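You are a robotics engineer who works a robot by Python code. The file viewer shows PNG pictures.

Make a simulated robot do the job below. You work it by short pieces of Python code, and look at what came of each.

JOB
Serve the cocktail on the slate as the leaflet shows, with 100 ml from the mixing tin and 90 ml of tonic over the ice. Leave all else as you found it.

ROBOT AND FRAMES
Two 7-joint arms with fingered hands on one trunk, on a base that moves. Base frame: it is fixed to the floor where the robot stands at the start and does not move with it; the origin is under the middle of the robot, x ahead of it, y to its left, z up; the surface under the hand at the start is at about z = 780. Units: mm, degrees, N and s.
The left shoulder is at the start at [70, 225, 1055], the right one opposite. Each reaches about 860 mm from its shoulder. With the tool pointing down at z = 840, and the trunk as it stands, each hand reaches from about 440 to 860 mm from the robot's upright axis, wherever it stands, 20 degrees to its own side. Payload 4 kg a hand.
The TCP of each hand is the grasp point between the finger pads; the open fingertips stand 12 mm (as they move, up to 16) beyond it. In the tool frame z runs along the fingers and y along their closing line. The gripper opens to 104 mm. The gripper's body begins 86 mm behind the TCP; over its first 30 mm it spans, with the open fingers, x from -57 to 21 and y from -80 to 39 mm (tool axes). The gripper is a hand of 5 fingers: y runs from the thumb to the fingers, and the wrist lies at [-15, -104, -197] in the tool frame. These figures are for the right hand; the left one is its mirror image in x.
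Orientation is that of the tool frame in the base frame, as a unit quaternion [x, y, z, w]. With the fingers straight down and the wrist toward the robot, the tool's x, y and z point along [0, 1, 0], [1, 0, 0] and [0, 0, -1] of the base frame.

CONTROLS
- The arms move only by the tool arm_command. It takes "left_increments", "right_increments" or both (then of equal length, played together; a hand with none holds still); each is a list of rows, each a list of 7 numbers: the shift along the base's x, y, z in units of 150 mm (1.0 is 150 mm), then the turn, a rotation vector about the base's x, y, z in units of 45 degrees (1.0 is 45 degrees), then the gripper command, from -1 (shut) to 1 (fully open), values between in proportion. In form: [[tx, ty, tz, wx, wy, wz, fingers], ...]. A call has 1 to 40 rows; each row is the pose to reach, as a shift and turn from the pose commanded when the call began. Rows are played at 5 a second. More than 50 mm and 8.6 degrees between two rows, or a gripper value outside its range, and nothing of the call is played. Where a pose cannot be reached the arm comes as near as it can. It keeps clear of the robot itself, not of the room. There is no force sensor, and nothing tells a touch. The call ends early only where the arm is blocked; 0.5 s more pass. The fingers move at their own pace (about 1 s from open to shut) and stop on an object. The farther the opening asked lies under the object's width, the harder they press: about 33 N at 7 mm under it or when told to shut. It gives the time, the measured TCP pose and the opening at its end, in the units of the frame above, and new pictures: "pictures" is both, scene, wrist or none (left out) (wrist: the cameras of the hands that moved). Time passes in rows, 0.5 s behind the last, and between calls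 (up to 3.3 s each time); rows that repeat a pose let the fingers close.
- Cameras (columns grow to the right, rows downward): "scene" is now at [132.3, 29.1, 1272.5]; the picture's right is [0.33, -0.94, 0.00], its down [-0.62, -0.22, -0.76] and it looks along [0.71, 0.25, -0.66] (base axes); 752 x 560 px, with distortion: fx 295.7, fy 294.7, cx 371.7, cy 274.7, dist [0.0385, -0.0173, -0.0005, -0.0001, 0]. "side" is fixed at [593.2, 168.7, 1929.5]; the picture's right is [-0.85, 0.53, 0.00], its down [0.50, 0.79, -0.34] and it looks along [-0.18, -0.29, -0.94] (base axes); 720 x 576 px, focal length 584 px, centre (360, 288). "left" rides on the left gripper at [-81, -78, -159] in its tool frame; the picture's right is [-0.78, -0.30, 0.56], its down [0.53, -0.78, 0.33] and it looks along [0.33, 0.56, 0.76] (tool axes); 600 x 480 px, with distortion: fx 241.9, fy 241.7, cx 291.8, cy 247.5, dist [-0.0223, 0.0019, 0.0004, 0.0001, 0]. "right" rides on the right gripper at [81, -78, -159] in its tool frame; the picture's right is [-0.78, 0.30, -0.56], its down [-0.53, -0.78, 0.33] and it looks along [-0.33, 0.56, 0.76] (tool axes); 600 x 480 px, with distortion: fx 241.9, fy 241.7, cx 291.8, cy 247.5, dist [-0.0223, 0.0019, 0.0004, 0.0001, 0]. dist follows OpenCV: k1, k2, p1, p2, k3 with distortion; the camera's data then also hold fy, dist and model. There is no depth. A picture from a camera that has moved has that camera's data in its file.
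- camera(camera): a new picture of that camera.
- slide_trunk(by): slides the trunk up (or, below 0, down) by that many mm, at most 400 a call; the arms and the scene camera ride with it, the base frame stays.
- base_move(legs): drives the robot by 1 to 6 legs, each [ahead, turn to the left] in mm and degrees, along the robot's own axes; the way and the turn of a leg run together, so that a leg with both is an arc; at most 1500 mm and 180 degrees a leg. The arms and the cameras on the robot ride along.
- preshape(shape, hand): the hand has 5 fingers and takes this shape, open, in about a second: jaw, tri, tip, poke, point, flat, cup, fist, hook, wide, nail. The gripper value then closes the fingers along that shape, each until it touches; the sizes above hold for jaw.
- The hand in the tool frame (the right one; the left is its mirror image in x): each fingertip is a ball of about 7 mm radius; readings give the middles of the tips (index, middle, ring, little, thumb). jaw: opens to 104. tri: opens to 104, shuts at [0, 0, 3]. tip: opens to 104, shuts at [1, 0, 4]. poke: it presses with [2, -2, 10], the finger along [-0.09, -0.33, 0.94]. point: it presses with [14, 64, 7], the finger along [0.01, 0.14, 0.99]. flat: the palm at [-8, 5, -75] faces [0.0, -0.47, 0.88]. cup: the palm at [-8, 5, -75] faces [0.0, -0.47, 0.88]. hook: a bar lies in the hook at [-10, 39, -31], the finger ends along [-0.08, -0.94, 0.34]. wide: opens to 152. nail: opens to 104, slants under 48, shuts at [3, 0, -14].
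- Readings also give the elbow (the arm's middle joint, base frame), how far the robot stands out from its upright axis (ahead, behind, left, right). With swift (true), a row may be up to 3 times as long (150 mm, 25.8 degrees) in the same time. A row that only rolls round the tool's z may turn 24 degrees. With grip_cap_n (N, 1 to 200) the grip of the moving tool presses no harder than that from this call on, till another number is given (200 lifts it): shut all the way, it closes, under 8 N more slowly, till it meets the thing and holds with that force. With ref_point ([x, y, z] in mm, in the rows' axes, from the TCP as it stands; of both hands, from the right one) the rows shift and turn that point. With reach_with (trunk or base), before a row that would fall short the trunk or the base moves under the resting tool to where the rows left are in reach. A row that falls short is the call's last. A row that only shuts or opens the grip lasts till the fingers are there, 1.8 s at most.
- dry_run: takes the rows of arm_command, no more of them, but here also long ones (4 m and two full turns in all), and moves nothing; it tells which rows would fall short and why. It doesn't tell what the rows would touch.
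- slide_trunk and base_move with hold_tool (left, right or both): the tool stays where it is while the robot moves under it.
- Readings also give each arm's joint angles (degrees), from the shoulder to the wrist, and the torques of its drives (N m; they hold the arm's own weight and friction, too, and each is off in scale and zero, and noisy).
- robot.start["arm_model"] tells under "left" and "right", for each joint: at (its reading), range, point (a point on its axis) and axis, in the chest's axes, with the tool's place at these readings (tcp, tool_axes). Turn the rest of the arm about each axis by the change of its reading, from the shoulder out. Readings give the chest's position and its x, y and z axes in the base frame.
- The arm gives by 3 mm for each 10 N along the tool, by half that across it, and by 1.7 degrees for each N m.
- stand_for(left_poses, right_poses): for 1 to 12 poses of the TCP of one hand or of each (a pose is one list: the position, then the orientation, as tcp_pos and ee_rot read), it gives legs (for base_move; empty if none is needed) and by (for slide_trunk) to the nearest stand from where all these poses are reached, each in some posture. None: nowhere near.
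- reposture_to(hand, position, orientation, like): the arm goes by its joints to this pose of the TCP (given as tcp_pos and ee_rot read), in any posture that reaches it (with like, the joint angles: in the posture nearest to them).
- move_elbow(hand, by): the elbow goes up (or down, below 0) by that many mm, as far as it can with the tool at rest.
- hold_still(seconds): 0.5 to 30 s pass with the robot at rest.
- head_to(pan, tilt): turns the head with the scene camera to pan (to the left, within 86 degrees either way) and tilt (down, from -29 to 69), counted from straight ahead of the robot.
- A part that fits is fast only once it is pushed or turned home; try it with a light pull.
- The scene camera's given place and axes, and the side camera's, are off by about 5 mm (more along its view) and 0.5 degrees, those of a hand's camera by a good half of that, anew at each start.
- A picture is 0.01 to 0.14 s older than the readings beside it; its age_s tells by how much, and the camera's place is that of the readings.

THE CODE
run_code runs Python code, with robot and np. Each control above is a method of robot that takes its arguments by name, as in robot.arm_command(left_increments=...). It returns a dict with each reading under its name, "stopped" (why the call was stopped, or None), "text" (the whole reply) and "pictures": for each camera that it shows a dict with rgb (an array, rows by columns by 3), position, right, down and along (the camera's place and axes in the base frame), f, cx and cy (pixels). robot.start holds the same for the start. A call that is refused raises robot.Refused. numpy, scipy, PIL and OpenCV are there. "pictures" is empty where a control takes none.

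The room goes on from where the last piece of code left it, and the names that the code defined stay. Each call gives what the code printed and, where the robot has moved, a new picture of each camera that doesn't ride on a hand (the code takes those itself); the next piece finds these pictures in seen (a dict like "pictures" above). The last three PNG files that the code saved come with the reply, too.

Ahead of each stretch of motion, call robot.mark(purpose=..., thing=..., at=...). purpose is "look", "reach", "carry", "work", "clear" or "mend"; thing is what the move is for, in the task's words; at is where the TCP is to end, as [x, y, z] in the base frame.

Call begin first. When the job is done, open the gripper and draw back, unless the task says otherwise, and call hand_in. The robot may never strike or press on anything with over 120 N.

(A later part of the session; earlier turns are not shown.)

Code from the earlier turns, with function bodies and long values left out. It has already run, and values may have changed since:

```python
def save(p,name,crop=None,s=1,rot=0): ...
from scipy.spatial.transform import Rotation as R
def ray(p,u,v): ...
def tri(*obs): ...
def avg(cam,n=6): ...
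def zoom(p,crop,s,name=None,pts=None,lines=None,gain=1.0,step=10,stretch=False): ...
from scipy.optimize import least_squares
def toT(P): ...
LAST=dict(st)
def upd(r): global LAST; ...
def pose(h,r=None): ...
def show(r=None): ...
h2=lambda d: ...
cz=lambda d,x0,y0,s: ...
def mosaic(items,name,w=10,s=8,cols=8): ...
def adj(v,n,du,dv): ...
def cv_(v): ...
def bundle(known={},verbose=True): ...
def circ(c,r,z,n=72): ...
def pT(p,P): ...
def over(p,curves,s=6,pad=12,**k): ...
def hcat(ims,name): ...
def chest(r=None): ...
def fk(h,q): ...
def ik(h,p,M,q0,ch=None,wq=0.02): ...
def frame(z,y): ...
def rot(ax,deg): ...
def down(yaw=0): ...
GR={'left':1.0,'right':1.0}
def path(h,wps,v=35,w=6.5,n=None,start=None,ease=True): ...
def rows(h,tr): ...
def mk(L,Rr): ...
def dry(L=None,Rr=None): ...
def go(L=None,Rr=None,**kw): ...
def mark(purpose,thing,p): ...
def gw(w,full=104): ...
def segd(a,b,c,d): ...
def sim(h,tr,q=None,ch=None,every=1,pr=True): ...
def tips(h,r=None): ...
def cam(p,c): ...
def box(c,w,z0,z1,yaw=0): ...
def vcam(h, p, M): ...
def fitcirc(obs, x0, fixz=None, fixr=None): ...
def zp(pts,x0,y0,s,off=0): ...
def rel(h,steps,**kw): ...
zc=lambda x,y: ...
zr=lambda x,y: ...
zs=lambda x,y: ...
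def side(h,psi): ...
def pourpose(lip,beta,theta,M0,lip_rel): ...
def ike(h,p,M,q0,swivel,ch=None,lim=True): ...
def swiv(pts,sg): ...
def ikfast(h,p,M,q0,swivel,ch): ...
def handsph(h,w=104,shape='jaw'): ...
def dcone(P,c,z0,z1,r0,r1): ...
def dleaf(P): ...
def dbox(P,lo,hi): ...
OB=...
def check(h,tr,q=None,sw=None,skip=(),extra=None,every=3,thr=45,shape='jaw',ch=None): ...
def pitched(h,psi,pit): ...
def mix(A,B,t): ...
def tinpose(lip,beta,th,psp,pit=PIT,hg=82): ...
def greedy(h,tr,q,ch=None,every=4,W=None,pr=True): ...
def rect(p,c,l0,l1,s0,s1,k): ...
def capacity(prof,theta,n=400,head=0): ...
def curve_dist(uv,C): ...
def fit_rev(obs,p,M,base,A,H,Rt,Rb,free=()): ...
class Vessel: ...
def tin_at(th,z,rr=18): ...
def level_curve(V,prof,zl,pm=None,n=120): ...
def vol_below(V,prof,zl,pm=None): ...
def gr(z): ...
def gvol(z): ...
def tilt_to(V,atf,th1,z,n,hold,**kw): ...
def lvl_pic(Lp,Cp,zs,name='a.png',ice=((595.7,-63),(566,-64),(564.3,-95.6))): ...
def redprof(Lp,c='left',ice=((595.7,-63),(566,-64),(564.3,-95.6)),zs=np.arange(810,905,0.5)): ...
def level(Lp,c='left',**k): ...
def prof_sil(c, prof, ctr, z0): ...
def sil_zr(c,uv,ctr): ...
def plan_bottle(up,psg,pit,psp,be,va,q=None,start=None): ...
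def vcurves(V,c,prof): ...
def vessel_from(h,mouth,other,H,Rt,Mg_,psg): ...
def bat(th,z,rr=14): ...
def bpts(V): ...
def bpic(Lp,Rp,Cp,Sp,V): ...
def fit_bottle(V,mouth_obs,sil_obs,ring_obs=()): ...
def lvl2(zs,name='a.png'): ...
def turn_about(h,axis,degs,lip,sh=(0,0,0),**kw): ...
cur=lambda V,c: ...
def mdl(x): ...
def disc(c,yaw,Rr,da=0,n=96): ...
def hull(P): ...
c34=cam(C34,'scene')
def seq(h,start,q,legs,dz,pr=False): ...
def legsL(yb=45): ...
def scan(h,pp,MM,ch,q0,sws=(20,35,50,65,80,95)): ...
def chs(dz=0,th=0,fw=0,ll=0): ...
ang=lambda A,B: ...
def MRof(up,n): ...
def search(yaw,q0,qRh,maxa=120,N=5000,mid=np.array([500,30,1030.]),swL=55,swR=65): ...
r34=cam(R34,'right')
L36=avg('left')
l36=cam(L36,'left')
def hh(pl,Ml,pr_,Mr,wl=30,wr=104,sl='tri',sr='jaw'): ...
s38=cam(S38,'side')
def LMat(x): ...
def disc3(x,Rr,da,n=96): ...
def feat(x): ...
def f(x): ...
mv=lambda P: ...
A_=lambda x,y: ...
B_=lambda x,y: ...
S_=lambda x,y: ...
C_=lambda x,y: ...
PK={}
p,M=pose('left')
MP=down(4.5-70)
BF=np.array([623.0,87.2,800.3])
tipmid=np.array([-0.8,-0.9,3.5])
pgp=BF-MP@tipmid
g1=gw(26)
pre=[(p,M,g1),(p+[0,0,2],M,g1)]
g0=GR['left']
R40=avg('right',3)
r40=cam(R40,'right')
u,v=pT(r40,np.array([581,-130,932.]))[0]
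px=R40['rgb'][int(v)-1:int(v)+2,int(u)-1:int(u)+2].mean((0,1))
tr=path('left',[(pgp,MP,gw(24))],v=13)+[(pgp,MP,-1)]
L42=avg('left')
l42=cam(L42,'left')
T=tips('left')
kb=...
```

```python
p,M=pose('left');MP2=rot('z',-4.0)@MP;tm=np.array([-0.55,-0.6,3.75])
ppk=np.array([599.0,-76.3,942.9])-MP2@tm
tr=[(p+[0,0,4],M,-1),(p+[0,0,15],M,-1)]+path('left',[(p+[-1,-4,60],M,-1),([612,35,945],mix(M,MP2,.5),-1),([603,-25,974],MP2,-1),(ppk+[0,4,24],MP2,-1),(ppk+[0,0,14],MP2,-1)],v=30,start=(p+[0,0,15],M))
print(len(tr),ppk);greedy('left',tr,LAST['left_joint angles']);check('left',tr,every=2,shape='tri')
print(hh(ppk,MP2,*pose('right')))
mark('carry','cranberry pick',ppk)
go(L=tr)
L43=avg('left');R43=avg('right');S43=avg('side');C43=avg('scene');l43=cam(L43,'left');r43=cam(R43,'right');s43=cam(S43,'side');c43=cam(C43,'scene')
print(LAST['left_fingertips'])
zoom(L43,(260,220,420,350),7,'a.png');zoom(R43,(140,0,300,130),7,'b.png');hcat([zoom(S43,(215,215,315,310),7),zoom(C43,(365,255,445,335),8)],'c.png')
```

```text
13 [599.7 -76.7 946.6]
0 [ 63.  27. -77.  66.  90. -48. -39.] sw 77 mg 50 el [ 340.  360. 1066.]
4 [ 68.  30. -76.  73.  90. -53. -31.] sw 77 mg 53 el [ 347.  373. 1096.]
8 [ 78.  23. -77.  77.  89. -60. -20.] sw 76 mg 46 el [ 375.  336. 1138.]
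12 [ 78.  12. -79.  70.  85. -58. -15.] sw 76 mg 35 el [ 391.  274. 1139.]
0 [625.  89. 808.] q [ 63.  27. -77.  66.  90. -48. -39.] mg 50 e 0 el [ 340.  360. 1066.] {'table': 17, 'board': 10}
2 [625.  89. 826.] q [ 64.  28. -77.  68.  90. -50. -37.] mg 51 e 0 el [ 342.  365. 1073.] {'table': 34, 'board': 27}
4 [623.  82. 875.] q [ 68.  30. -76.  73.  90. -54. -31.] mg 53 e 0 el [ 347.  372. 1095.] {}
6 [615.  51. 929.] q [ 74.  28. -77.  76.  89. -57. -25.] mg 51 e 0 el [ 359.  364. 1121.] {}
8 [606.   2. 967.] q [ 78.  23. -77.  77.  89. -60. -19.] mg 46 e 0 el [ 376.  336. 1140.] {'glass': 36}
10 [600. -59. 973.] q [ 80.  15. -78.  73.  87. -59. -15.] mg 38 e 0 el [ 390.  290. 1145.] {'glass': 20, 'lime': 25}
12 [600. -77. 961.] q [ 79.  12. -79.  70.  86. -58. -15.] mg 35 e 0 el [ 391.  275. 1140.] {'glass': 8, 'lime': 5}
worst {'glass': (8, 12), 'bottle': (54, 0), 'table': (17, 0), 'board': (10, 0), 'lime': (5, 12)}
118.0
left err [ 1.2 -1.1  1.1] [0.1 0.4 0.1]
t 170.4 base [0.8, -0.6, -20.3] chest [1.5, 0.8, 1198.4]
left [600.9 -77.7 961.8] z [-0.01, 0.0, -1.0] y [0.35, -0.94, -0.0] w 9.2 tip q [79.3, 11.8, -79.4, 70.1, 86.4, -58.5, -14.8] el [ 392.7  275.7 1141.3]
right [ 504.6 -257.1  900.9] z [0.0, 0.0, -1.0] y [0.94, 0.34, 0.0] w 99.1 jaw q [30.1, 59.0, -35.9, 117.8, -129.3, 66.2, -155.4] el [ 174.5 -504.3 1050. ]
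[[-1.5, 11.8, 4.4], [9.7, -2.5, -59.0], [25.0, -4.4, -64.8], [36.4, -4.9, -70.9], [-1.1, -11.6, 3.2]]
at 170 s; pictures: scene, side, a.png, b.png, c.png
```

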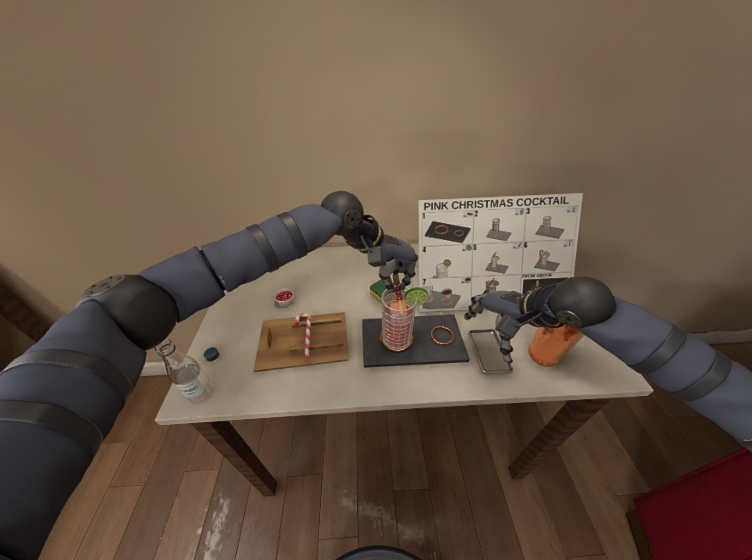

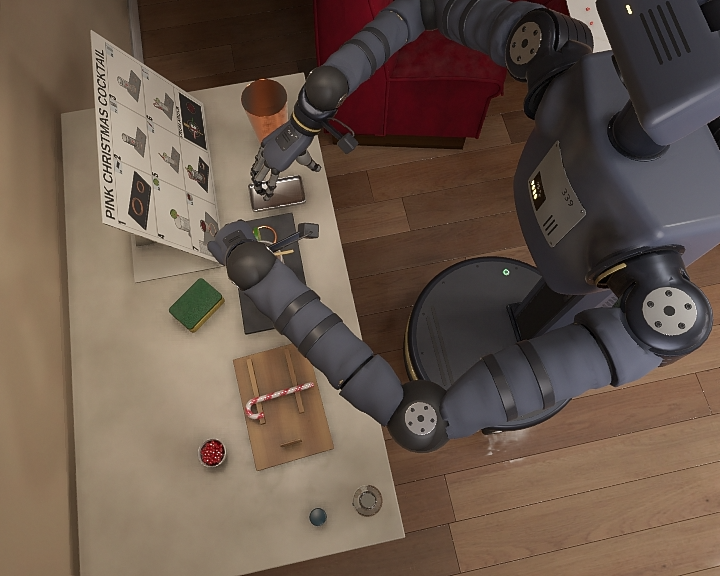

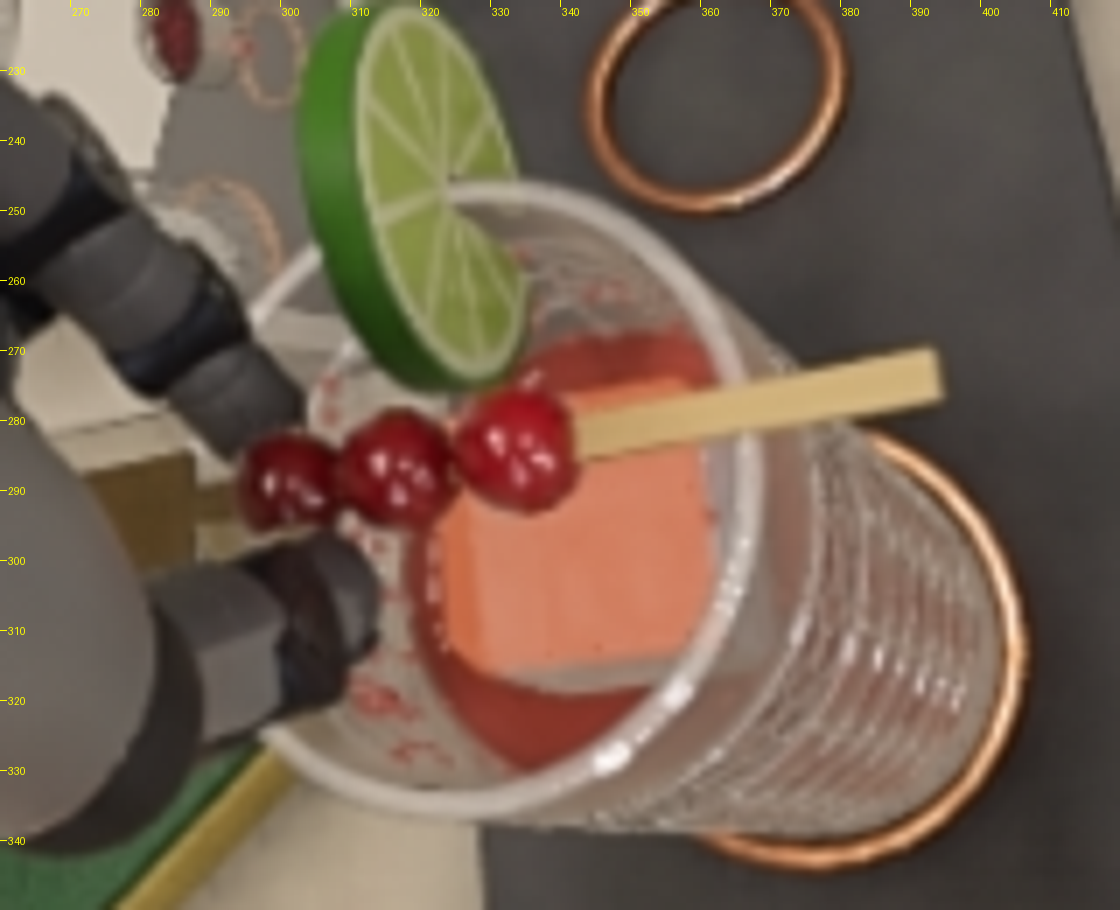

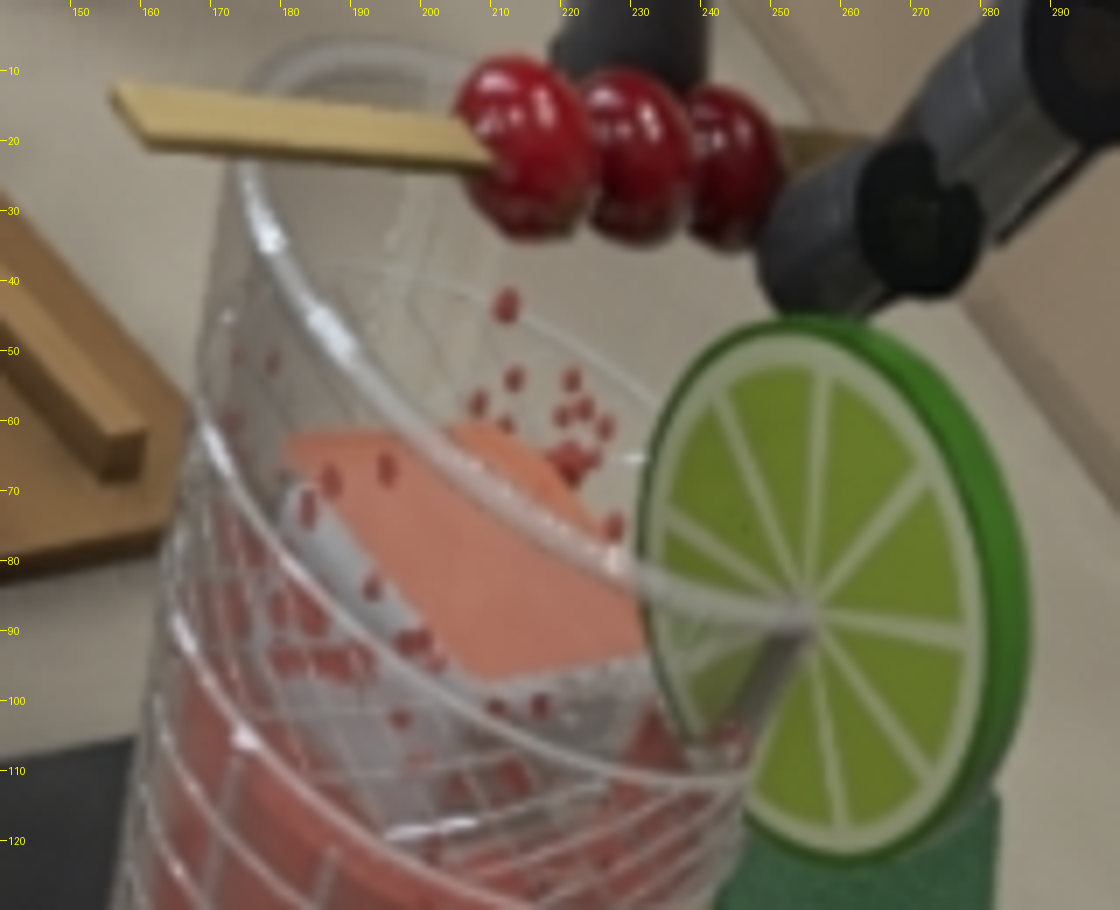

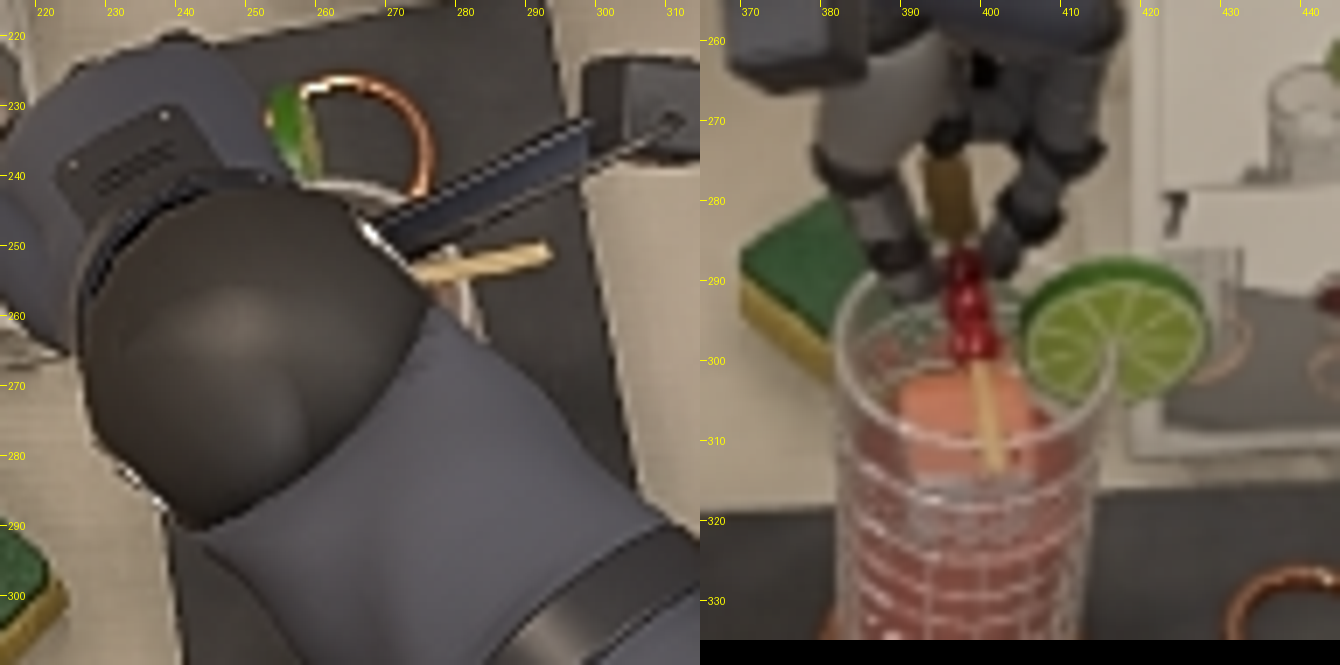

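```python
A_=lambda x,y:(l43,*zp([(x,y)],260,220,7)[0]);B_=lambda x,y:(r43,*zp([(x,y)],140,0,7)[0]);S_=lambda x,y:(s43,*zp([(x,y)],215,215,7)[0]);C_=lambda x,y:(c43,*zp([(x,y)],365,255,8,700)[0])
Q_={}
for k,o in {'b_far':[A_(291,484),B_(722,168)],'b_mid':[A_(396,468),B_(626,157)],'b_near':[A_(516,450),B_(524,148)],'tip':[A_(940,372),B_(130,117)],'tip3':[A_(940,372),B_(130,117),S_(552,252),C_(996,472)],'lime':[A_(443,190),B_(808,610)]}.items():
    X,e=tri(*o);Q_[k]=toT(X);print(k,Q_[k].round(1),e.round(1))
rl=zp([(262,310),(300,255),(470,192),(560,197),(650,245),(720,340),(752,470),(735,580),(680,690),(600,765),(500,802),(400,800),(320,765),(275,735)],260,220,7)
rr=zp([(290,80),(370,52),(248,180),(275,255),(335,335),(420,425),(520,505),(620,565),(720,603),(790,612)],140,0,7)
def f(x): return np.concatenate([curve_dist(np.array(pts),pT(cm,circ(x[:2],x[3],x[2],200))) for cm,pts in((l43,rl),(r43,rr))])
s=least_squares(f,[585,-81,940,37.7]);print('rim',s.x,np.sqrt(np.mean(s.fun**2)))
d=Q_['b_far']-Q_['tip'];print('yaw',np.degrees(np.arctan2(d[1],d[0])),'pitch',np.degrees(np.arcsin(d[2]/np.linalg.norm(d))),np.linalg.norm(d))
print(tips('left')[[0,4]])
```

```text
b_far [595.8 -78.3 958.7] [0.6 0.6]
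b_mid [581.8 -78.  958.8] [0.8 0.8]
b_near [567.6 -77.9 958.8] [0.5 0.5]
tip [524.1 -78.6 959.5] [0.2 0.2]
tip3 [523.7 -78.2 959.2] [0.8 0.5 1.2 0.1]
lime [ 581.7 -117.7  942.6] [0.5 0.5]
rim [584.8 -80.9 942.   37.1] 0.5092700222537062
yaw 0.20938203881829645 pitch -0.6276608000563875 71.64565924450595
[[603.6 -89.3 957.4]
 [595.7 -67.3 958.7]]
at 170 s; pictures: none, as the robot has not moved
```

```python
p,M=pose('left');pt_=p+[2.4,2.0,-15.3]
go(L=path('left',[(p+[2.2,1.8,-6],M,-1),(pt_,M,-1)],v=6))
L44=avg('left');R44=avg('right');l44=cam(L44,'left');r44=cam(R44,'right')
zoom(R44,(140,0,300,130),7,'b.png');zoom(L44,(260,220,420,350),7,'a.png')
zoom(L36,(345,195,495,340),7,'c.png')
```

```text
left err [-2.4 -0.1 -0.1] [ 0.  0. -0.]
t 171.6 base [0.8, -0.6, -20.3] chest [1.3, 0.6, 1198.4]
left [600.9 -75.8 946.4] z [-0.01, 0.0, -1.0] y [0.35, -0.94, -0.0] w 9.2 tip q [77.8, 11.7, -79.6, 69.2, 85.9, -57.4, -16.0] el [ 389.5  271.7 1132.8]
right [ 504.5 -257.4  900.7] z [0.0, 0.0, -1.0] y [0.94, 0.34, 0.0] w 99.1 jaw q [30.1, 59.0, -35.9, 117.8, -129.3, 66.2, -155.4] el [ 174.5 -504.3 1050. ]
at 172 s; pictures: scene, side, b.png, a.png, c.png
```

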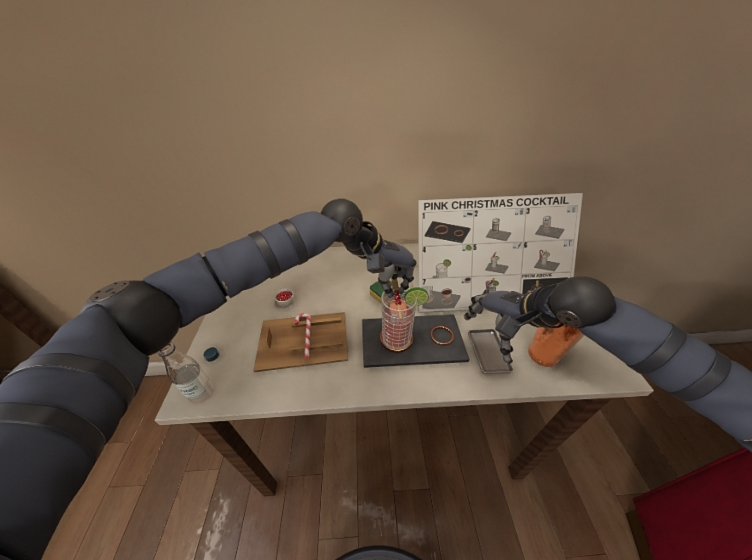

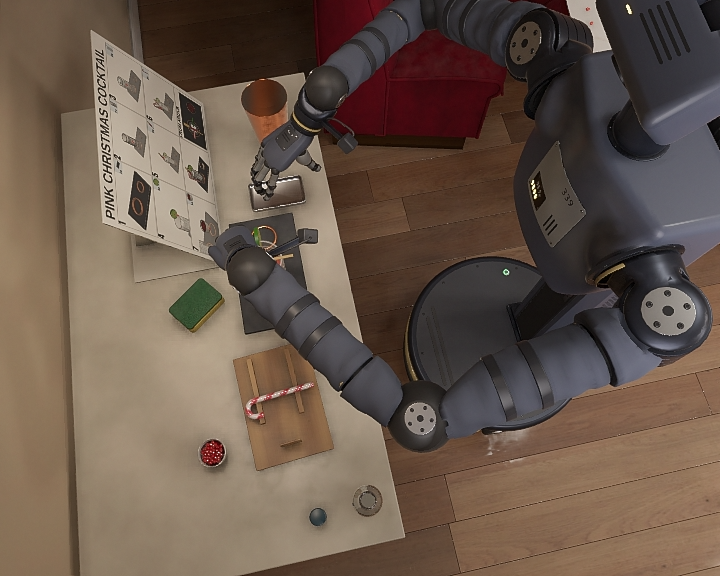

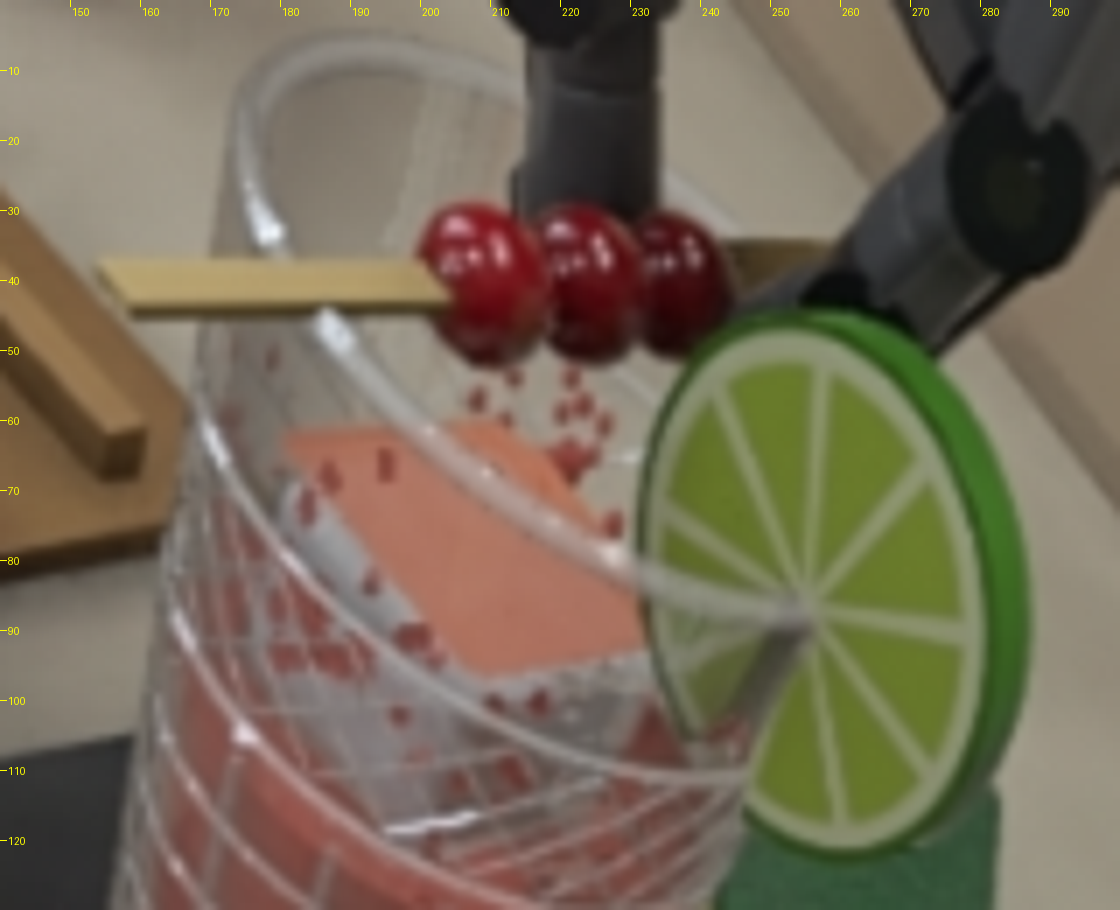

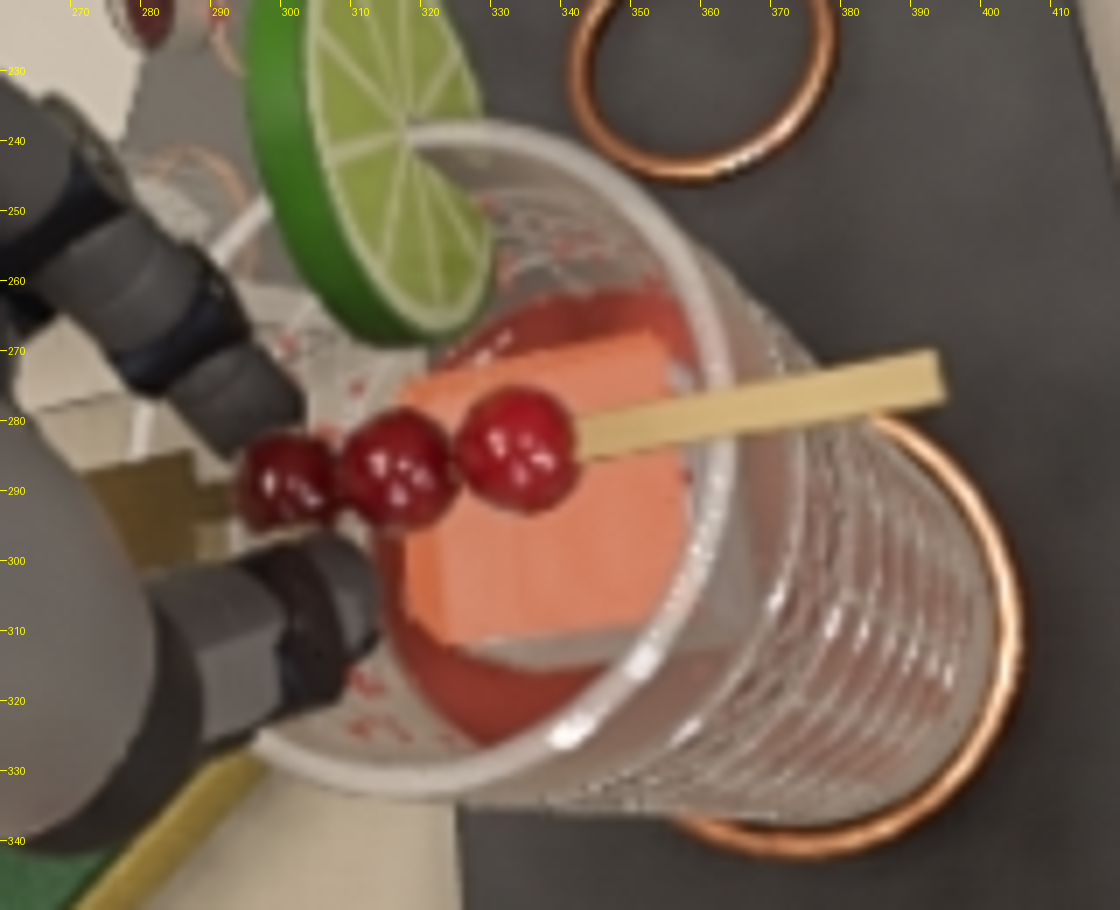

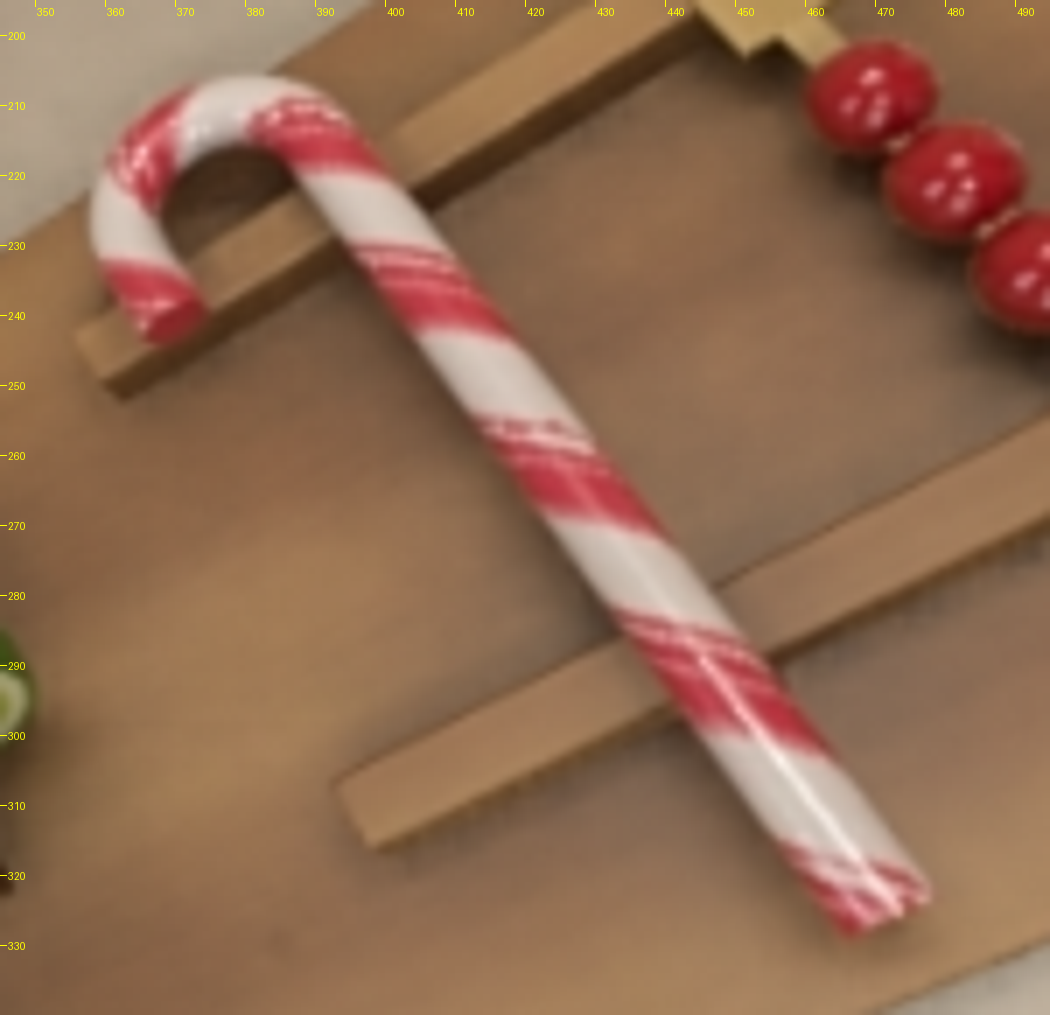

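```python
def cane_pts(Ls,Rc,Lt,n=60,phi=np.pi):
    # cane frame: x=up (along the stem to the hook), y=tip direction, z=normal; origin: middle of the bend
    st=np.c_[np.linspace(-Ls,0,n),np.full(n,-Rc),np.zeros(n)];t=np.linspace(0,phi,n)
    arc=np.c_[Rc*np.sin(t),-Rc*np.cos(t),np.zeros(n)];dv=np.array([np.cos(phi),np.sin(phi),0])
    return np.vstack([st,arc[1:],arc[-1]+np.outer(np.linspace(0,Lt,12)[1:],dv)])
def raydist(cm,uvs,P):
    out=[]
    for u,v in uvs:
        o,d=ray(cm,u,v);o=toT(o);d=toT(d);Q=P-o;Q=Q-np.outer(Q@d,d);a=Q[:-1];b=Q[1:]-a
        t=np.clip(-(a*b).sum(1)/np.maximum((b*b).sum(1),1e-9),0,1);out.append(np.linalg.norm(a+b*t[:,None],axis=1).min())
    return np.array(out)
sA=zp([(295,180),(415,335),(545,518),(700,738),(825,910),(385,170),(512,338),(665,535),(832,750),(918,872),(330,103),(250,74),(170,102),(110,160),(90,225),(105,285),(250,148),(200,158),(165,195),(165,235),(190,282)],345,195,7)
sS=zp([(240,422),(450,367),(720,291),(240,468),(450,410),(730,332),(165,447),(128,490),(122,545),(150,600),(200,623),(260,618),(190,490),(170,520),(185,570),(230,575)],232,350,9)
sC=zp([(1027,130),(1013,300),(998,470),(1069,130),(1056,300),(1043,470),(1050,92),(1000,82),(945,95),(912,135)],272,262,9,810)
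ends=[(l36,zp([(888,917),(174,322)],345,195,7)),(s38,zp([(737,310),(283,583)],232,350,9)),(c34,zp([(1019,487),(924,180)],272,262,9,810))]
def f(x):
    P=cane_pts(x[4],x[5],x[6],phi=x[8])@rot('z',x[3]).T+x[:3]
    return np.concatenate([raydist(l36,sA,P)-x[7],0.6*(raydist(s38,sS,P)-x[7]),0.6*(raydist(c34,sC,P)-x[7])]+[0.7*(pT(c,P[[0,-1]])-uv).ravel() for c,uv in ends])
s=least_squares(f,[650,162,803,4,112,14,10,5,np.pi]);XC=s.x;print(XC.round(2),np.sqrt(np.mean(s.fun**2)))
CP=cane_pts(XC[4],XC[5],XC[6],phi=XC[8]);CR=XC[7];K0=rot('z',XC[3]);O0=XC[:3]
Pw=CP@K0.T+O0;print(Pw[0],Pw[-1])
hcat([over(l36,[Pw],s=5),over(s38,[Pw],s=7),over(r34,[Pw],s=4)],'a.png')
for k,o in {'railN_Lfar':[(l36,*zp([(332,785)],345,195,7)[0]),(s38,*zp([(607,572)],232,350,9)[0])],'railN_Lnear':[(l36,*zp([(372,850)],345,195,7)[0]),(s38,*zp([(648,560)],232,350,9)[0])]}.items():
    X,e=tri(*o);print(k,toT(X),e)
```

```text
[651.6 159.7 805.4   4.2 115.7  15.2  11.4   5.    3.1] 0.3918146067161828
[537.3 136.  805.4] [639.2 174.  805.4]
railN_Lfar [573.1 183.7 797.8] [0. 0.]
railN_Lnear [564.1 182.9 796.7] [0.1 0.1]
at 172 s; pictures: a.png
```

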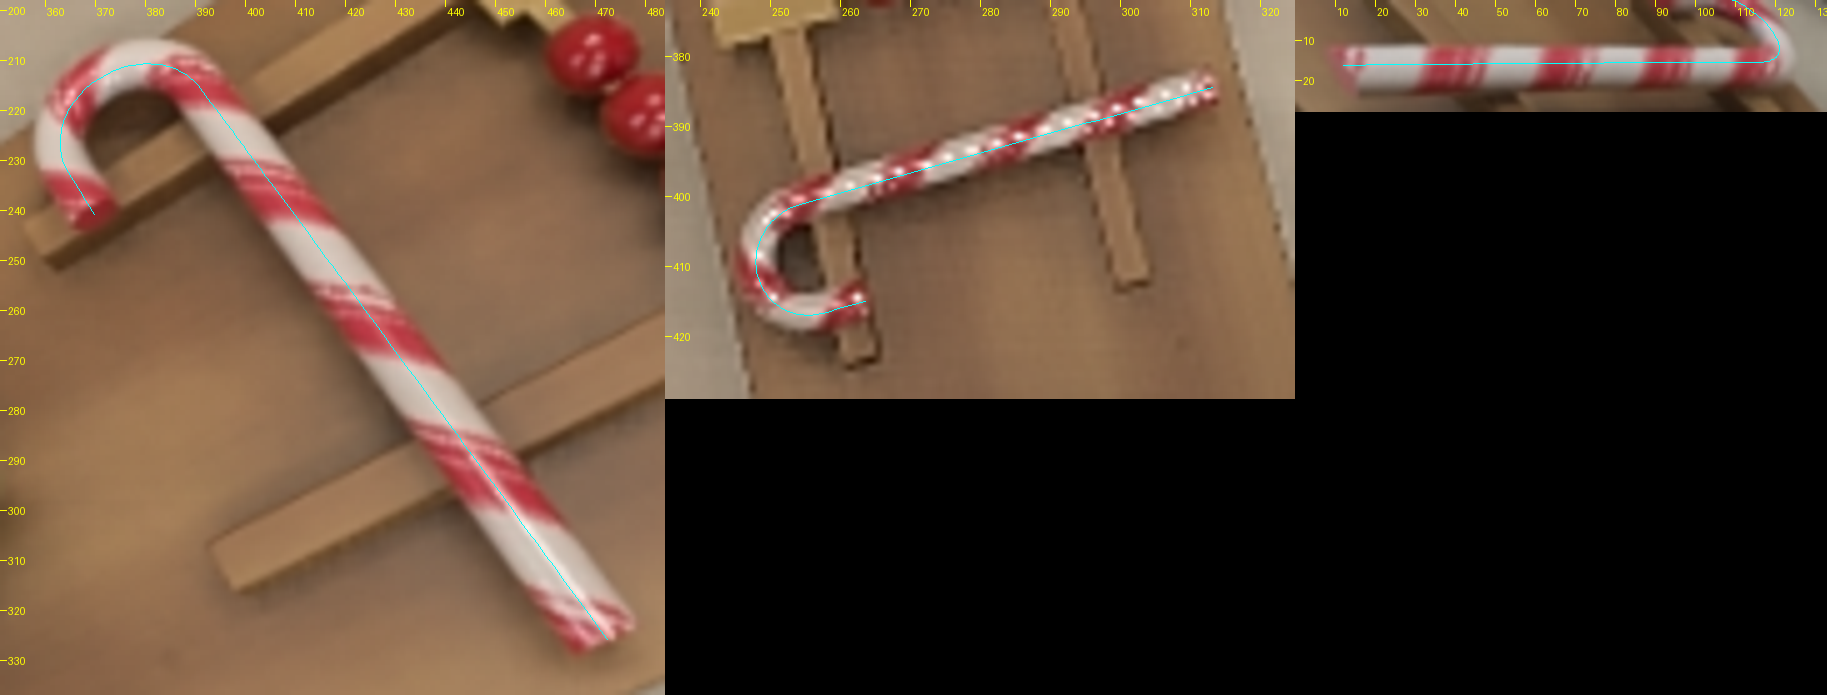

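```python
from scipy.optimize import minimize
O0=np.array([651.6,159.7,804.3]);Rc_=15.2
stemP=np.array([-57.7,-Rc_,0]);apexP=np.array([Rc_,0,0])
def GLm(tau): return rot('a',-tau)@frame([0,0,-1],[0,1,0])   # left tool in the cane frame
GRm=frame([-1,0,0],[0,0,1])
def Lpose(O,K,tau): Mx=K@GLm(tau);return O+K@stemP-Mx@[0,0,3.5],Mx
def Rpose(O,K): Mx=K@GRm;return O+K@apexP-Mx@[0,0,2.2],Mx
KF=np.array([[0,0,1],[0,-1,0],[1,0,0.]]).T
print(Rpose(np.zeros(3),KF)[1].round(2),down(0).round(2))
ch=chest()
for tau in(0,8,15):
    pp,MM=Lpose(O0,K0,tau);print(tau,(pp+MM@[15,-104,-197]).round(0));scan('left',pp,MM,ch,[60,12,-80,68,45,-110,145],sws=(65,80,95))
def ev(x,tau,pr=False):
    K=R.from_rotvec(x[:3]).as_matrix();O=x[3:6]*100
    pl,Ml=Lpose(O,K,tau);pr_,Mr=Rpose(O,K)
    ql,el,ptl,ml=ikfast('left',pl,Ml,[55,28,-49,71,116,-100,62],x[6]*50,ch);qr,er,ptr,mr=ikfast('right',pr_,Mr,[64,36,-59,90,-68,57,-156],x[7]*50,ch)
    aL=ang(Ml,K0@GLm(tau));aR=ang(Mr,down(0));m=np.r_[ml,mr]
    c=np.sum(np.maximum(0,30-m)**2)/30+el+er+0.12*(aL+aR)+0.003*((x[6]*50-75)**2+(x[7]*50-62)**2)*3+0.0004*np.sum((O-[520,-10,1060])**2)+0.1*max(0,1030-O[2])**2
    if pr: print('O',O.round(0),'up',K[:,0].round(2).tolist(),'n',K[:,2].round(2).tolist(),'aL,aR',round(aL),round(aR),'sw',(x[6:]*50).round(0),'\n  ',ql.round(0),ml.min().round(0),qr.round(0),mr.min().round(0),'wrists',ptl[5].round(0),ptr[5].round(0),'gap',hh(pl,Ml,pr_,Mr,10,40,'tri','tri'),'cost',round(c,1))
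    return c
up=np.array([0.4,-0.72,0.56]);up/=np.linalg.norm(up);n=np.array([0.85,0.52,0.06]);n-=up*(n@up);n/=np.linalg.norm(n)
x0=np.r_[R.from_matrix(np.c_[up,np.cross(n,up),n]).as_rotvec(),5.2,0,10.6,1.3,1.3]
SOL={}
for tau in(0,12):
    s=minimize(ev,x0,args=(tau,),method='Nelder-Mead',options=dict(maxfev=900,initial_simplex=x0+np.vstack([np.zeros(8),np.eye(8)*0.2])));ev(s.x,tau,True);SOL[tau]=s.x
```

```text
[[ 0.  1.  0.]
 [ 1.  0.  0.]
 [ 0.  0. -1.]] [[ 0.  1.  0.]
 [ 1.  0.  0.]
 [ 0.  0. -1.]]
0 [ 588.   35. 1005.]
    65:[61,6,-72,55,34,-112,136] m2 80:[68,7,-87,55,49,-107,142] m7 95:[74,7,-101,55,64,-101,146] m13
8 [ 586.   64. 1017.]
    65:[60,11,-71,61,40,-108,137] m6 80:[68,13,-85,61,54,-103,143] m11 95:[76,12,-100,61,68,-96,147] m18
15 [ 584.   91. 1025.]
    65:[60,15,-69,66,45,-104,137] m10 80:[68,17,-84,66,58,-98,143] m16 95:[76,17,-99,66,71,-90,146] m24
O [ 513.   -7. 1060.] up [0.26, -0.61, 0.75] n [0.87, 0.49, 0.09] aL,aR 132 52 sw [75. 63.] 
   [ 71.  30. -73.  68. 134. -85.  35.] 30.0 [  63.   41.  -53.  106.  -93.   56. -143.] 29.0 wrists [ 616.  211. 1103.] [ 486. -198. 1201.] gap 49.0 cost 22.2
O [ 496.   -1. 1060.] up [0.11, -0.52, 0.85] n [0.8, 0.56, 0.24] aL,aR 134 50 sw [73. 64.] 
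   [ 68.  29. -71.  67. 135. -86.  23.] 29.0 [  63.   42.  -54.  115. -104.   56. -144.] 28.0 wrists [ 616.  207. 1086.] [ 446. -181. 1210.] gap 49.0 cost 22.7
at 172 s; pictures: none, as the robot has not moved
```

```python
TAU=8
s=minimize(ev,SOL[0],args=(TAU,),method='Nelder-Mead',options=dict(maxfev=700,initial_simplex=SOL[0]+np.vstack([np.zeros(8),np.eye(8)*0.1])));ev(s.x,TAU,True)
KH=R.from_rotvec(s.x[:3]).as_matrix();OH=s.x[3:6]*100
def dseg(P,A,B):
    A=np.array(A,float);b=np.array(B,float)-A;t=np.clip((P-A)@b/(b@b),0,1);return np.linalg.norm(P-A-np.outer(t,b),axis=1)
OB['pick']=lambda P:np.minimum(dseg(P,[524,-76,944],[644,-76,944])-4,dseg(P,[568,-76,944],[597,-76,944])-7)
p,M=pose('left');pc,Mc=Lpose(O0,K0,TAU);g2=gw(30)
p1=p+[0,0,45]
GR['left']=1
t1=path('left',[([598,20,985],down(-25),0.5),([595,115,935],down(45),0),(pc-Mc[:,2]*62,Mc,g2),(pc-Mc[:,2]*28,Mc,g2)],v=35,w=8,start=(p1,M))
t1b=path('left',[(pc,Mc,g2)],v=14,start=t1[-1][:2])
q,mm=greedy('left',[(p1,M,1)]+t1+t1b,LAST['left_joint angles']);print(len(t1),mm);check('left',t1+t1b,every=0,shape='tri')
plh,Mlh=Lpose(OH,KH,TAU);prh,Mrh=Rpose(OH,KH)
GR['left']=-1
t2=path('left',[(pc+[0,0,45],Mc,-1),((pc+plh)/2+[0,35,25],mix(Mc,Mlh,0.4),-1),(plh,Mlh,-1)],v=35,w=8,start=(pc,Mc))
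caneL=((CP[::6]@K0.T+O0-pc)@Mc,np.full(len(CP[::6]),5.))
q2,mm=greedy('left',t2,q);print(len(t2),mm);check('left',t2,q=q,every=0,shape='tri',extra=caneL)
pR,MR=pose('right')
t3=path('right',[(pR+[-5,15,110],mix(MR,Mrh,0.15),0.6),(prh-Mrh[:,2]*45+[0,-50,10],mix(MR,Mrh,0.8),0),(prh-Mrh[:,2]*32,Mrh,gw(36))],n=len(t2))
q3,mm=greedy('right',t3,LAST['right_joint angles']);print(len(t3),mm);check('right',t3,every=0,shape='tri')
print([hh(a[0],a[1],b[0],b[1],10,(b[2]+1)*52,'tri','tri') for a,b in zip(t2,t3)][-8:])
OF=np.array([584.8,-43.7,951-Rc_]);prf,Mrf=Rpose(OF,KF)
t4=path('right',[(prh,Mrh,-1),((prh+prf)/2+[0,10,25],mix(Mrh,Mrf,.7),-1),(prf+[0,0,45],Mrf,-1),(prf,Mrf,-1)],start=t3[-1][:2])
q4,mm=greedy('right',t4,q3);print(len(t4),mm)
```

```text
O [ 495.   -2. 1073.] up [0.17, -0.61, 0.77] n [0.82, 0.52, 0.23] aL,aR 130 53 sw [76. 65.] 
   [ 73.  31. -74.  71. 134. -86.  32.] 29.0 [  63.   44.  -54.  114.  -97.   51. -143.] 29.0 wrists [ 609.  207. 1120.] [ 454. -196. 1206.] gap 49.0 cost 22.6
0 [ 82.  12. -78.  70.  88. -61. -14.] sw 77 mg 35 el [ 395.  275. 1156.]
4 [ 83.  22. -82.  86.  72. -59.  19.] sw 82 mg 45 el [ 382.  330. 1164.]
8 [ 83.  27. -85.  97.  54. -72.  58.] sw 84 mg 43 el [ 371.  360. 1165.]
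12 [ 81.  26. -86.  98.  45. -90.  87.] sw 84 mg 25 el [ 372.  355. 1154.]
16 [  77.   22.  -85.   90.   45. -105.  111.] sw 82 mg 10 el [ 377.  330. 1132.]
20 [  72.   19.  -79.   77.   49. -113.  132.] sw 75 mg 2 el [ 375.  313. 1103.]
24 [  66.   14.  -77.   66.   49. -110.  141.] sw 72 mg 5 el [ 370.  289. 1073.]
28 [  65.   13.  -78.   62.   47. -106.  141.] sw 72 mg 9 el [ 367.  280. 1062.]
24 1.6864904829605791
worst {'glass': (38, 2), 'table': (13, 27), 'board': (6, 27), 'lime': (28, 0), 'pick': (31, 2)}
0 [  65.   13.  -78.   63.   48. -107.  141.] sw 72 mg 8 el [ 368.  281. 1065.]
4 [  68.   25.  -70.   83.   57. -107.  130.] sw 70 mg 8 el [ 357.  351. 1090.]
8 [ 64.  38. -59.  96.  72. -95. 107.] sw 66 mg 20 el [ 318.  415. 1087.]
12 [ 59.  39. -50.  91.  92. -90.  79.] sw 61 mg 25 el [ 306.  422. 1074.]
16 [ 57.  30. -45.  79. 107. -95.  52.] sw 53 mg 20 el [ 325.  378. 1053.]
19 [ 58.  23. -44.  71. 113. -99.  41.] sw 49 mg 16 el [ 340.  344. 1047.]
20 4.226187654152639
worst {'table': (22, 0), 'board': (15, 0)}
0 [  30.   60.  -36.  118. -128.   66. -155.] sw 69 mg 17 el [ 173. -503. 1053.]
4 [  38.   61.  -31.  121. -116.   73. -156.] sw 66 mg 16 el [ 187. -508. 1076.]
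8 [  47.   57.  -27.  118. -104.   79. -156.] sw 58 mg 16 el [ 220. -496. 1083.]
12 [  55.   48.  -28.  115.  -99.   81. -151.] sw 51 mg 21 el [ 269. -461. 1080.]
16 [  55.   38.  -30.  113.  -99.   75. -147.] sw 46 mg 25 el [ 300. -417. 1058.]
19 [  51.   34.  -31.  112. -101.   70. -148.] sw 45 mg 24 el [ 300. -398. 1036.]
20 15.563913253714759
worst {}
[np.float64(242.0), np.float64(221.0), np.float64(196.0), np.float64(169.0), np.float64(139.0), np.float64(107.0), np.float64(88.0), np.float64(81.0)]
0 [  51.   33.  -32.  113. -102.   69. -148.] sw 45 mg 24 el [ 299. -397. 1033.]
4 [  55.   30.  -42.  116. -123.   79. -131.] sw 50 mg 28 el [ 320. -378. 1044.]
8 [  65.   22.  -55.  107. -139.   95. -121.] sw 57 mg 20 el [ 358. -334. 1077.]
12 [  62.   21.  -62.  100. -149.   93. -119.] sw 60 mg 15 el [ 352. -326. 1057.]
13 15.416786378972091
at 172 s; pictures: none, as the robot has not moved
```

```python
TAU=12
s=minimize(ev,s.x,args=(TAU,),method='Nelder-Mead',options=dict(maxfev=500,initial_simplex=s.x+np.vstack([np.zeros(8),np.eye(8)*0.06])));ev(s.x,TAU,True)
KH=R.from_rotvec(s.x[:3]).as_matrix();OH=s.x[3:6]*100
p,M=pose('left');pc,Mc=Lpose(O0,K0,TAU);gp=gw(20)
pre=[(p,M,gp),(p+[0,0,3],M,gp),(p+[0,0,14],M,gp)]
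GR['left']=gp
Mmid=rot('a',-6)@down(30)
t1=pre+path('left',[(p+[0,3,38],M,gp),([606,25,972],down(-42),gw(30)),([608,125,900],Mmid,gw(50)),(pc-Mc[:,2]*55,Mc,gw(60))],v=35,w=8.2,start=(p+[0,0,14],M));GR['left']=-1
t1b=path('left',[(pc,Mc,g2)],v=14,start=t1[-1][:2])
q,mm=greedy('left',t1+t1b,LAST['left_joint angles']);print(len(t1),mm);check('left',t1+t1b,every=0,shape='tri')
print([int((OB['glass'](handsph('left',(g+1)*52,'tri')[0]@MM.T+pp)-handsph('left',30,'tri')[1]).min()) for pp,MM,g in t1])
dry(L=t1+t1b)
```

```text
O [ 488.    2. 1072.] up [0.16, -0.58, 0.8] n [0.8, 0.55, 0.24] aL,aR 130 54 sw [75. 66.] 
   [ 71.  31. -72.  71. 135. -86.  30.] 29.0 [  64.   43.  -55.  115.  -98.   51. -144.] 28.0 wrists [ 606.  210. 1109.] [ 449. -190. 1210.] gap 49.0 cost 23.0
0 [ 78.  12. -80.  69.  86. -57. -16.] sw 77 mg 35 el [ 391.  274. 1133.]
4 [ 81.  13. -78.  71.  87. -60. -13.] sw 77 mg 36 el [ 394.  279. 1152.]
8 [ 81.  30. -83.  91.  65. -59.  29.] sw 83 mg 53 el [ 363.  373. 1153.]
12 [ 77.  34. -84.  97.  48. -71.  66.] sw 83 mg 44 el [ 349.  392. 1134.]
16 [ 72.  30. -83.  94.  40. -87.  96.] sw 80 mg 28 el [ 353.  374. 1111.]
20 [  69.   24.  -78.   83.   44. -101.  119.] sw 75 mg 14 el [ 361.  342. 1091.]
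24 [  66.   18.  -72.   72.   49. -111.  138.] sw 69 mg 4 el [ 365.  312. 1075.]
28 [  64.   17.  -73.   68.   48. -108.  140.] sw 69 mg 7 el [ 363.  302. 1064.]
31 [  63.   15.  -74.   64.   47. -105.  139.] sw 69 mg 10 el [ 361.  292. 1054.]
26 3.505873790523367
worst {'glass': (-5, 0), 'table': (12, 31), 'board': (5, 31), 'lime': (4, 0), 'pick': (0, 0)}
[-5, -2, 8, 15, 32, 30, 29, 47, 63, 78, 94, 110, 126, 133, 131, 125, 120, 119, 121, 125, 132, 133, 134, 132, 131, 131]
every row is in reach
left fingertips at the last pose, as now bent (base frame): [[612.0, -65.0, 801.0], [602.0, -63.0, 866.0], [586.0, -60.0, 872.0], [575.0, -55.0, 878.0], [605.0, -87.0, 807.0]]
at 172 s; pictures: scene, side
```

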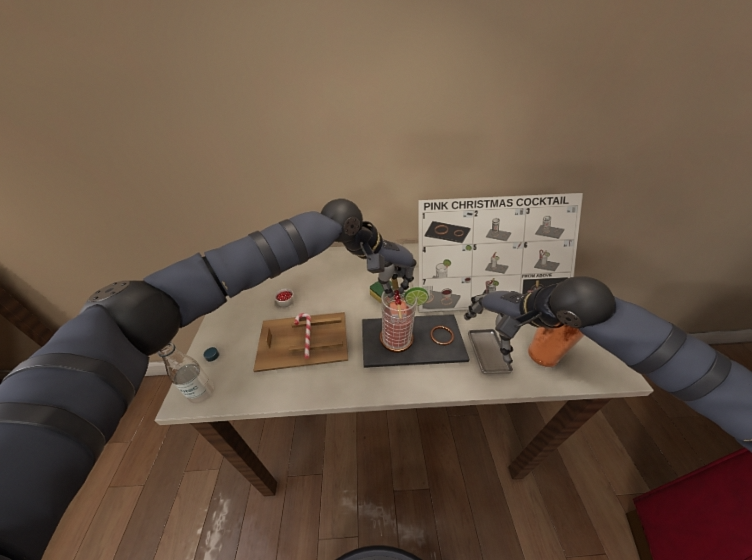

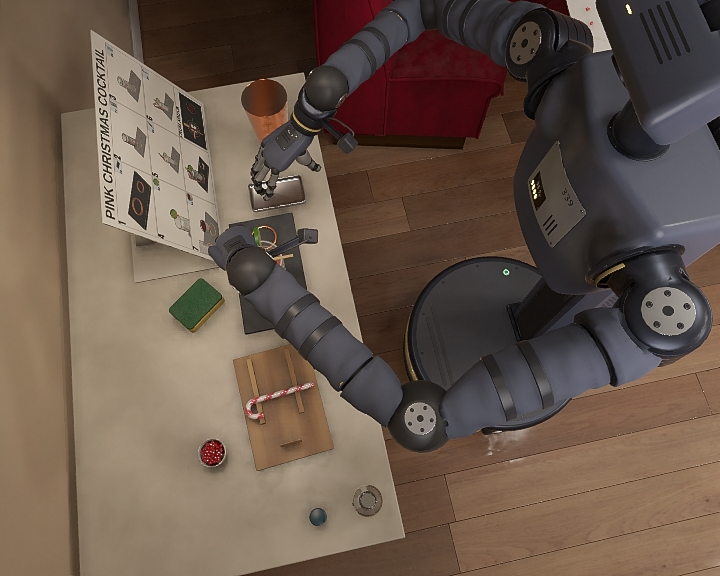

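```python
p,M=pose('left')
mark('clear','cranberry pick',p+[0,3,36])
go(L=[(p,M,gp),(p+[0,0,4],M,gp),(p+[0,1,18],M,gp),(p+[0,3,36],M,gp)])
R45=avg('right',3);r45=cam(R45,'right');L45=avg('left',3)
hcat([zoom(R45,(140,0,300,130),5),zoom(L45,(260,220,420,350),5)],'a.png')
u,v=pT(r45,np.array([567.5,-76,943.]))[0];px=R45['rgb'][int(v)-2:int(v)+3,int(u)-2:int(u)+3].mean((0,1));print(px)
if px[0]>px[1]*1.6:
    mark('reach','candy cane',pc)
    t1=path('left',[([606,25,972],down(-42),gw(30)),([608,125,900],Mmid,gw(60)),(pc-Mc[:,2]*58,Mc,1)],v=35,w=8.2)
    go(L=t1)
    upd(robot.preshape(shape='tri',hand='left'));GR['left']=1;print(LAST['left_fingertips'])
    L46=avg('left');l46=cam(L46,'left')
    over(l46,[CP@K0.T+O0],s=6,pad=30).save('b.png');save(L46,'c.png')
```

```text
left err [ 0.6  0.1 -0.2] [0. 0. 0.]
t 173.4 base [0.8, -0.6, -20.3] chest [1.2, 0.7, 1198.4]
left [601.5 -72.7 982.2] z [-0.01, 0.0, -1.0] y [0.35, -0.94, -0.0] w 17.5 tip q [80.7, 12.3, -77.6, 70.3, 87.1, -60.8, -14.9] el [ 395.2  276.4 1147.9]
right [ 504.4 -257.3  900.8] z [0.0, 0.0, -1.0] y [0.94, 0.34, 0.0] w 99.1 jaw q [30.1, 59.0, -35.9, 117.7, -129.3, 66.2, -155.4] el [ 174.5 -504.3 1050. ]
[99.  27.4 27.4]
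left err [0.2 1.  0.5] [ 0.4  0.2 -0.1]
t 178.3 base [0.8, -0.6, -20.3] chest [0.2, -0.7, 1201.0]
left [594.5 154.1 865. ] z [0.01, -0.2, -0.98] y [-0.07, 0.98, -0.2] w 101.0 tip q [65.6, 18.0, -70.4, 70.7, 48.1, -112.3, 138.6] el [ 362.4  309.5 1073. ]
right [ 504.5 -257.2  900.8] z [0.0, 0.0, -1.0] y [0.94, 0.34, 0.0] w 99.1 jaw q [29.8, 58.9, -36.1, 117.6, -129.6, 65.8, -155.4] el [ 174.  -503.  1049.5]
[[-7.9, 59.2, 2.6], [8.2, 55.6, 4.5], [25.1, -6.4, -55.3], [36.3, -7.3, -61.8], [-0.4, -59.5, 2.0]]
at 179 s; pictures: scene, side, a.png, b.png, c.png
```

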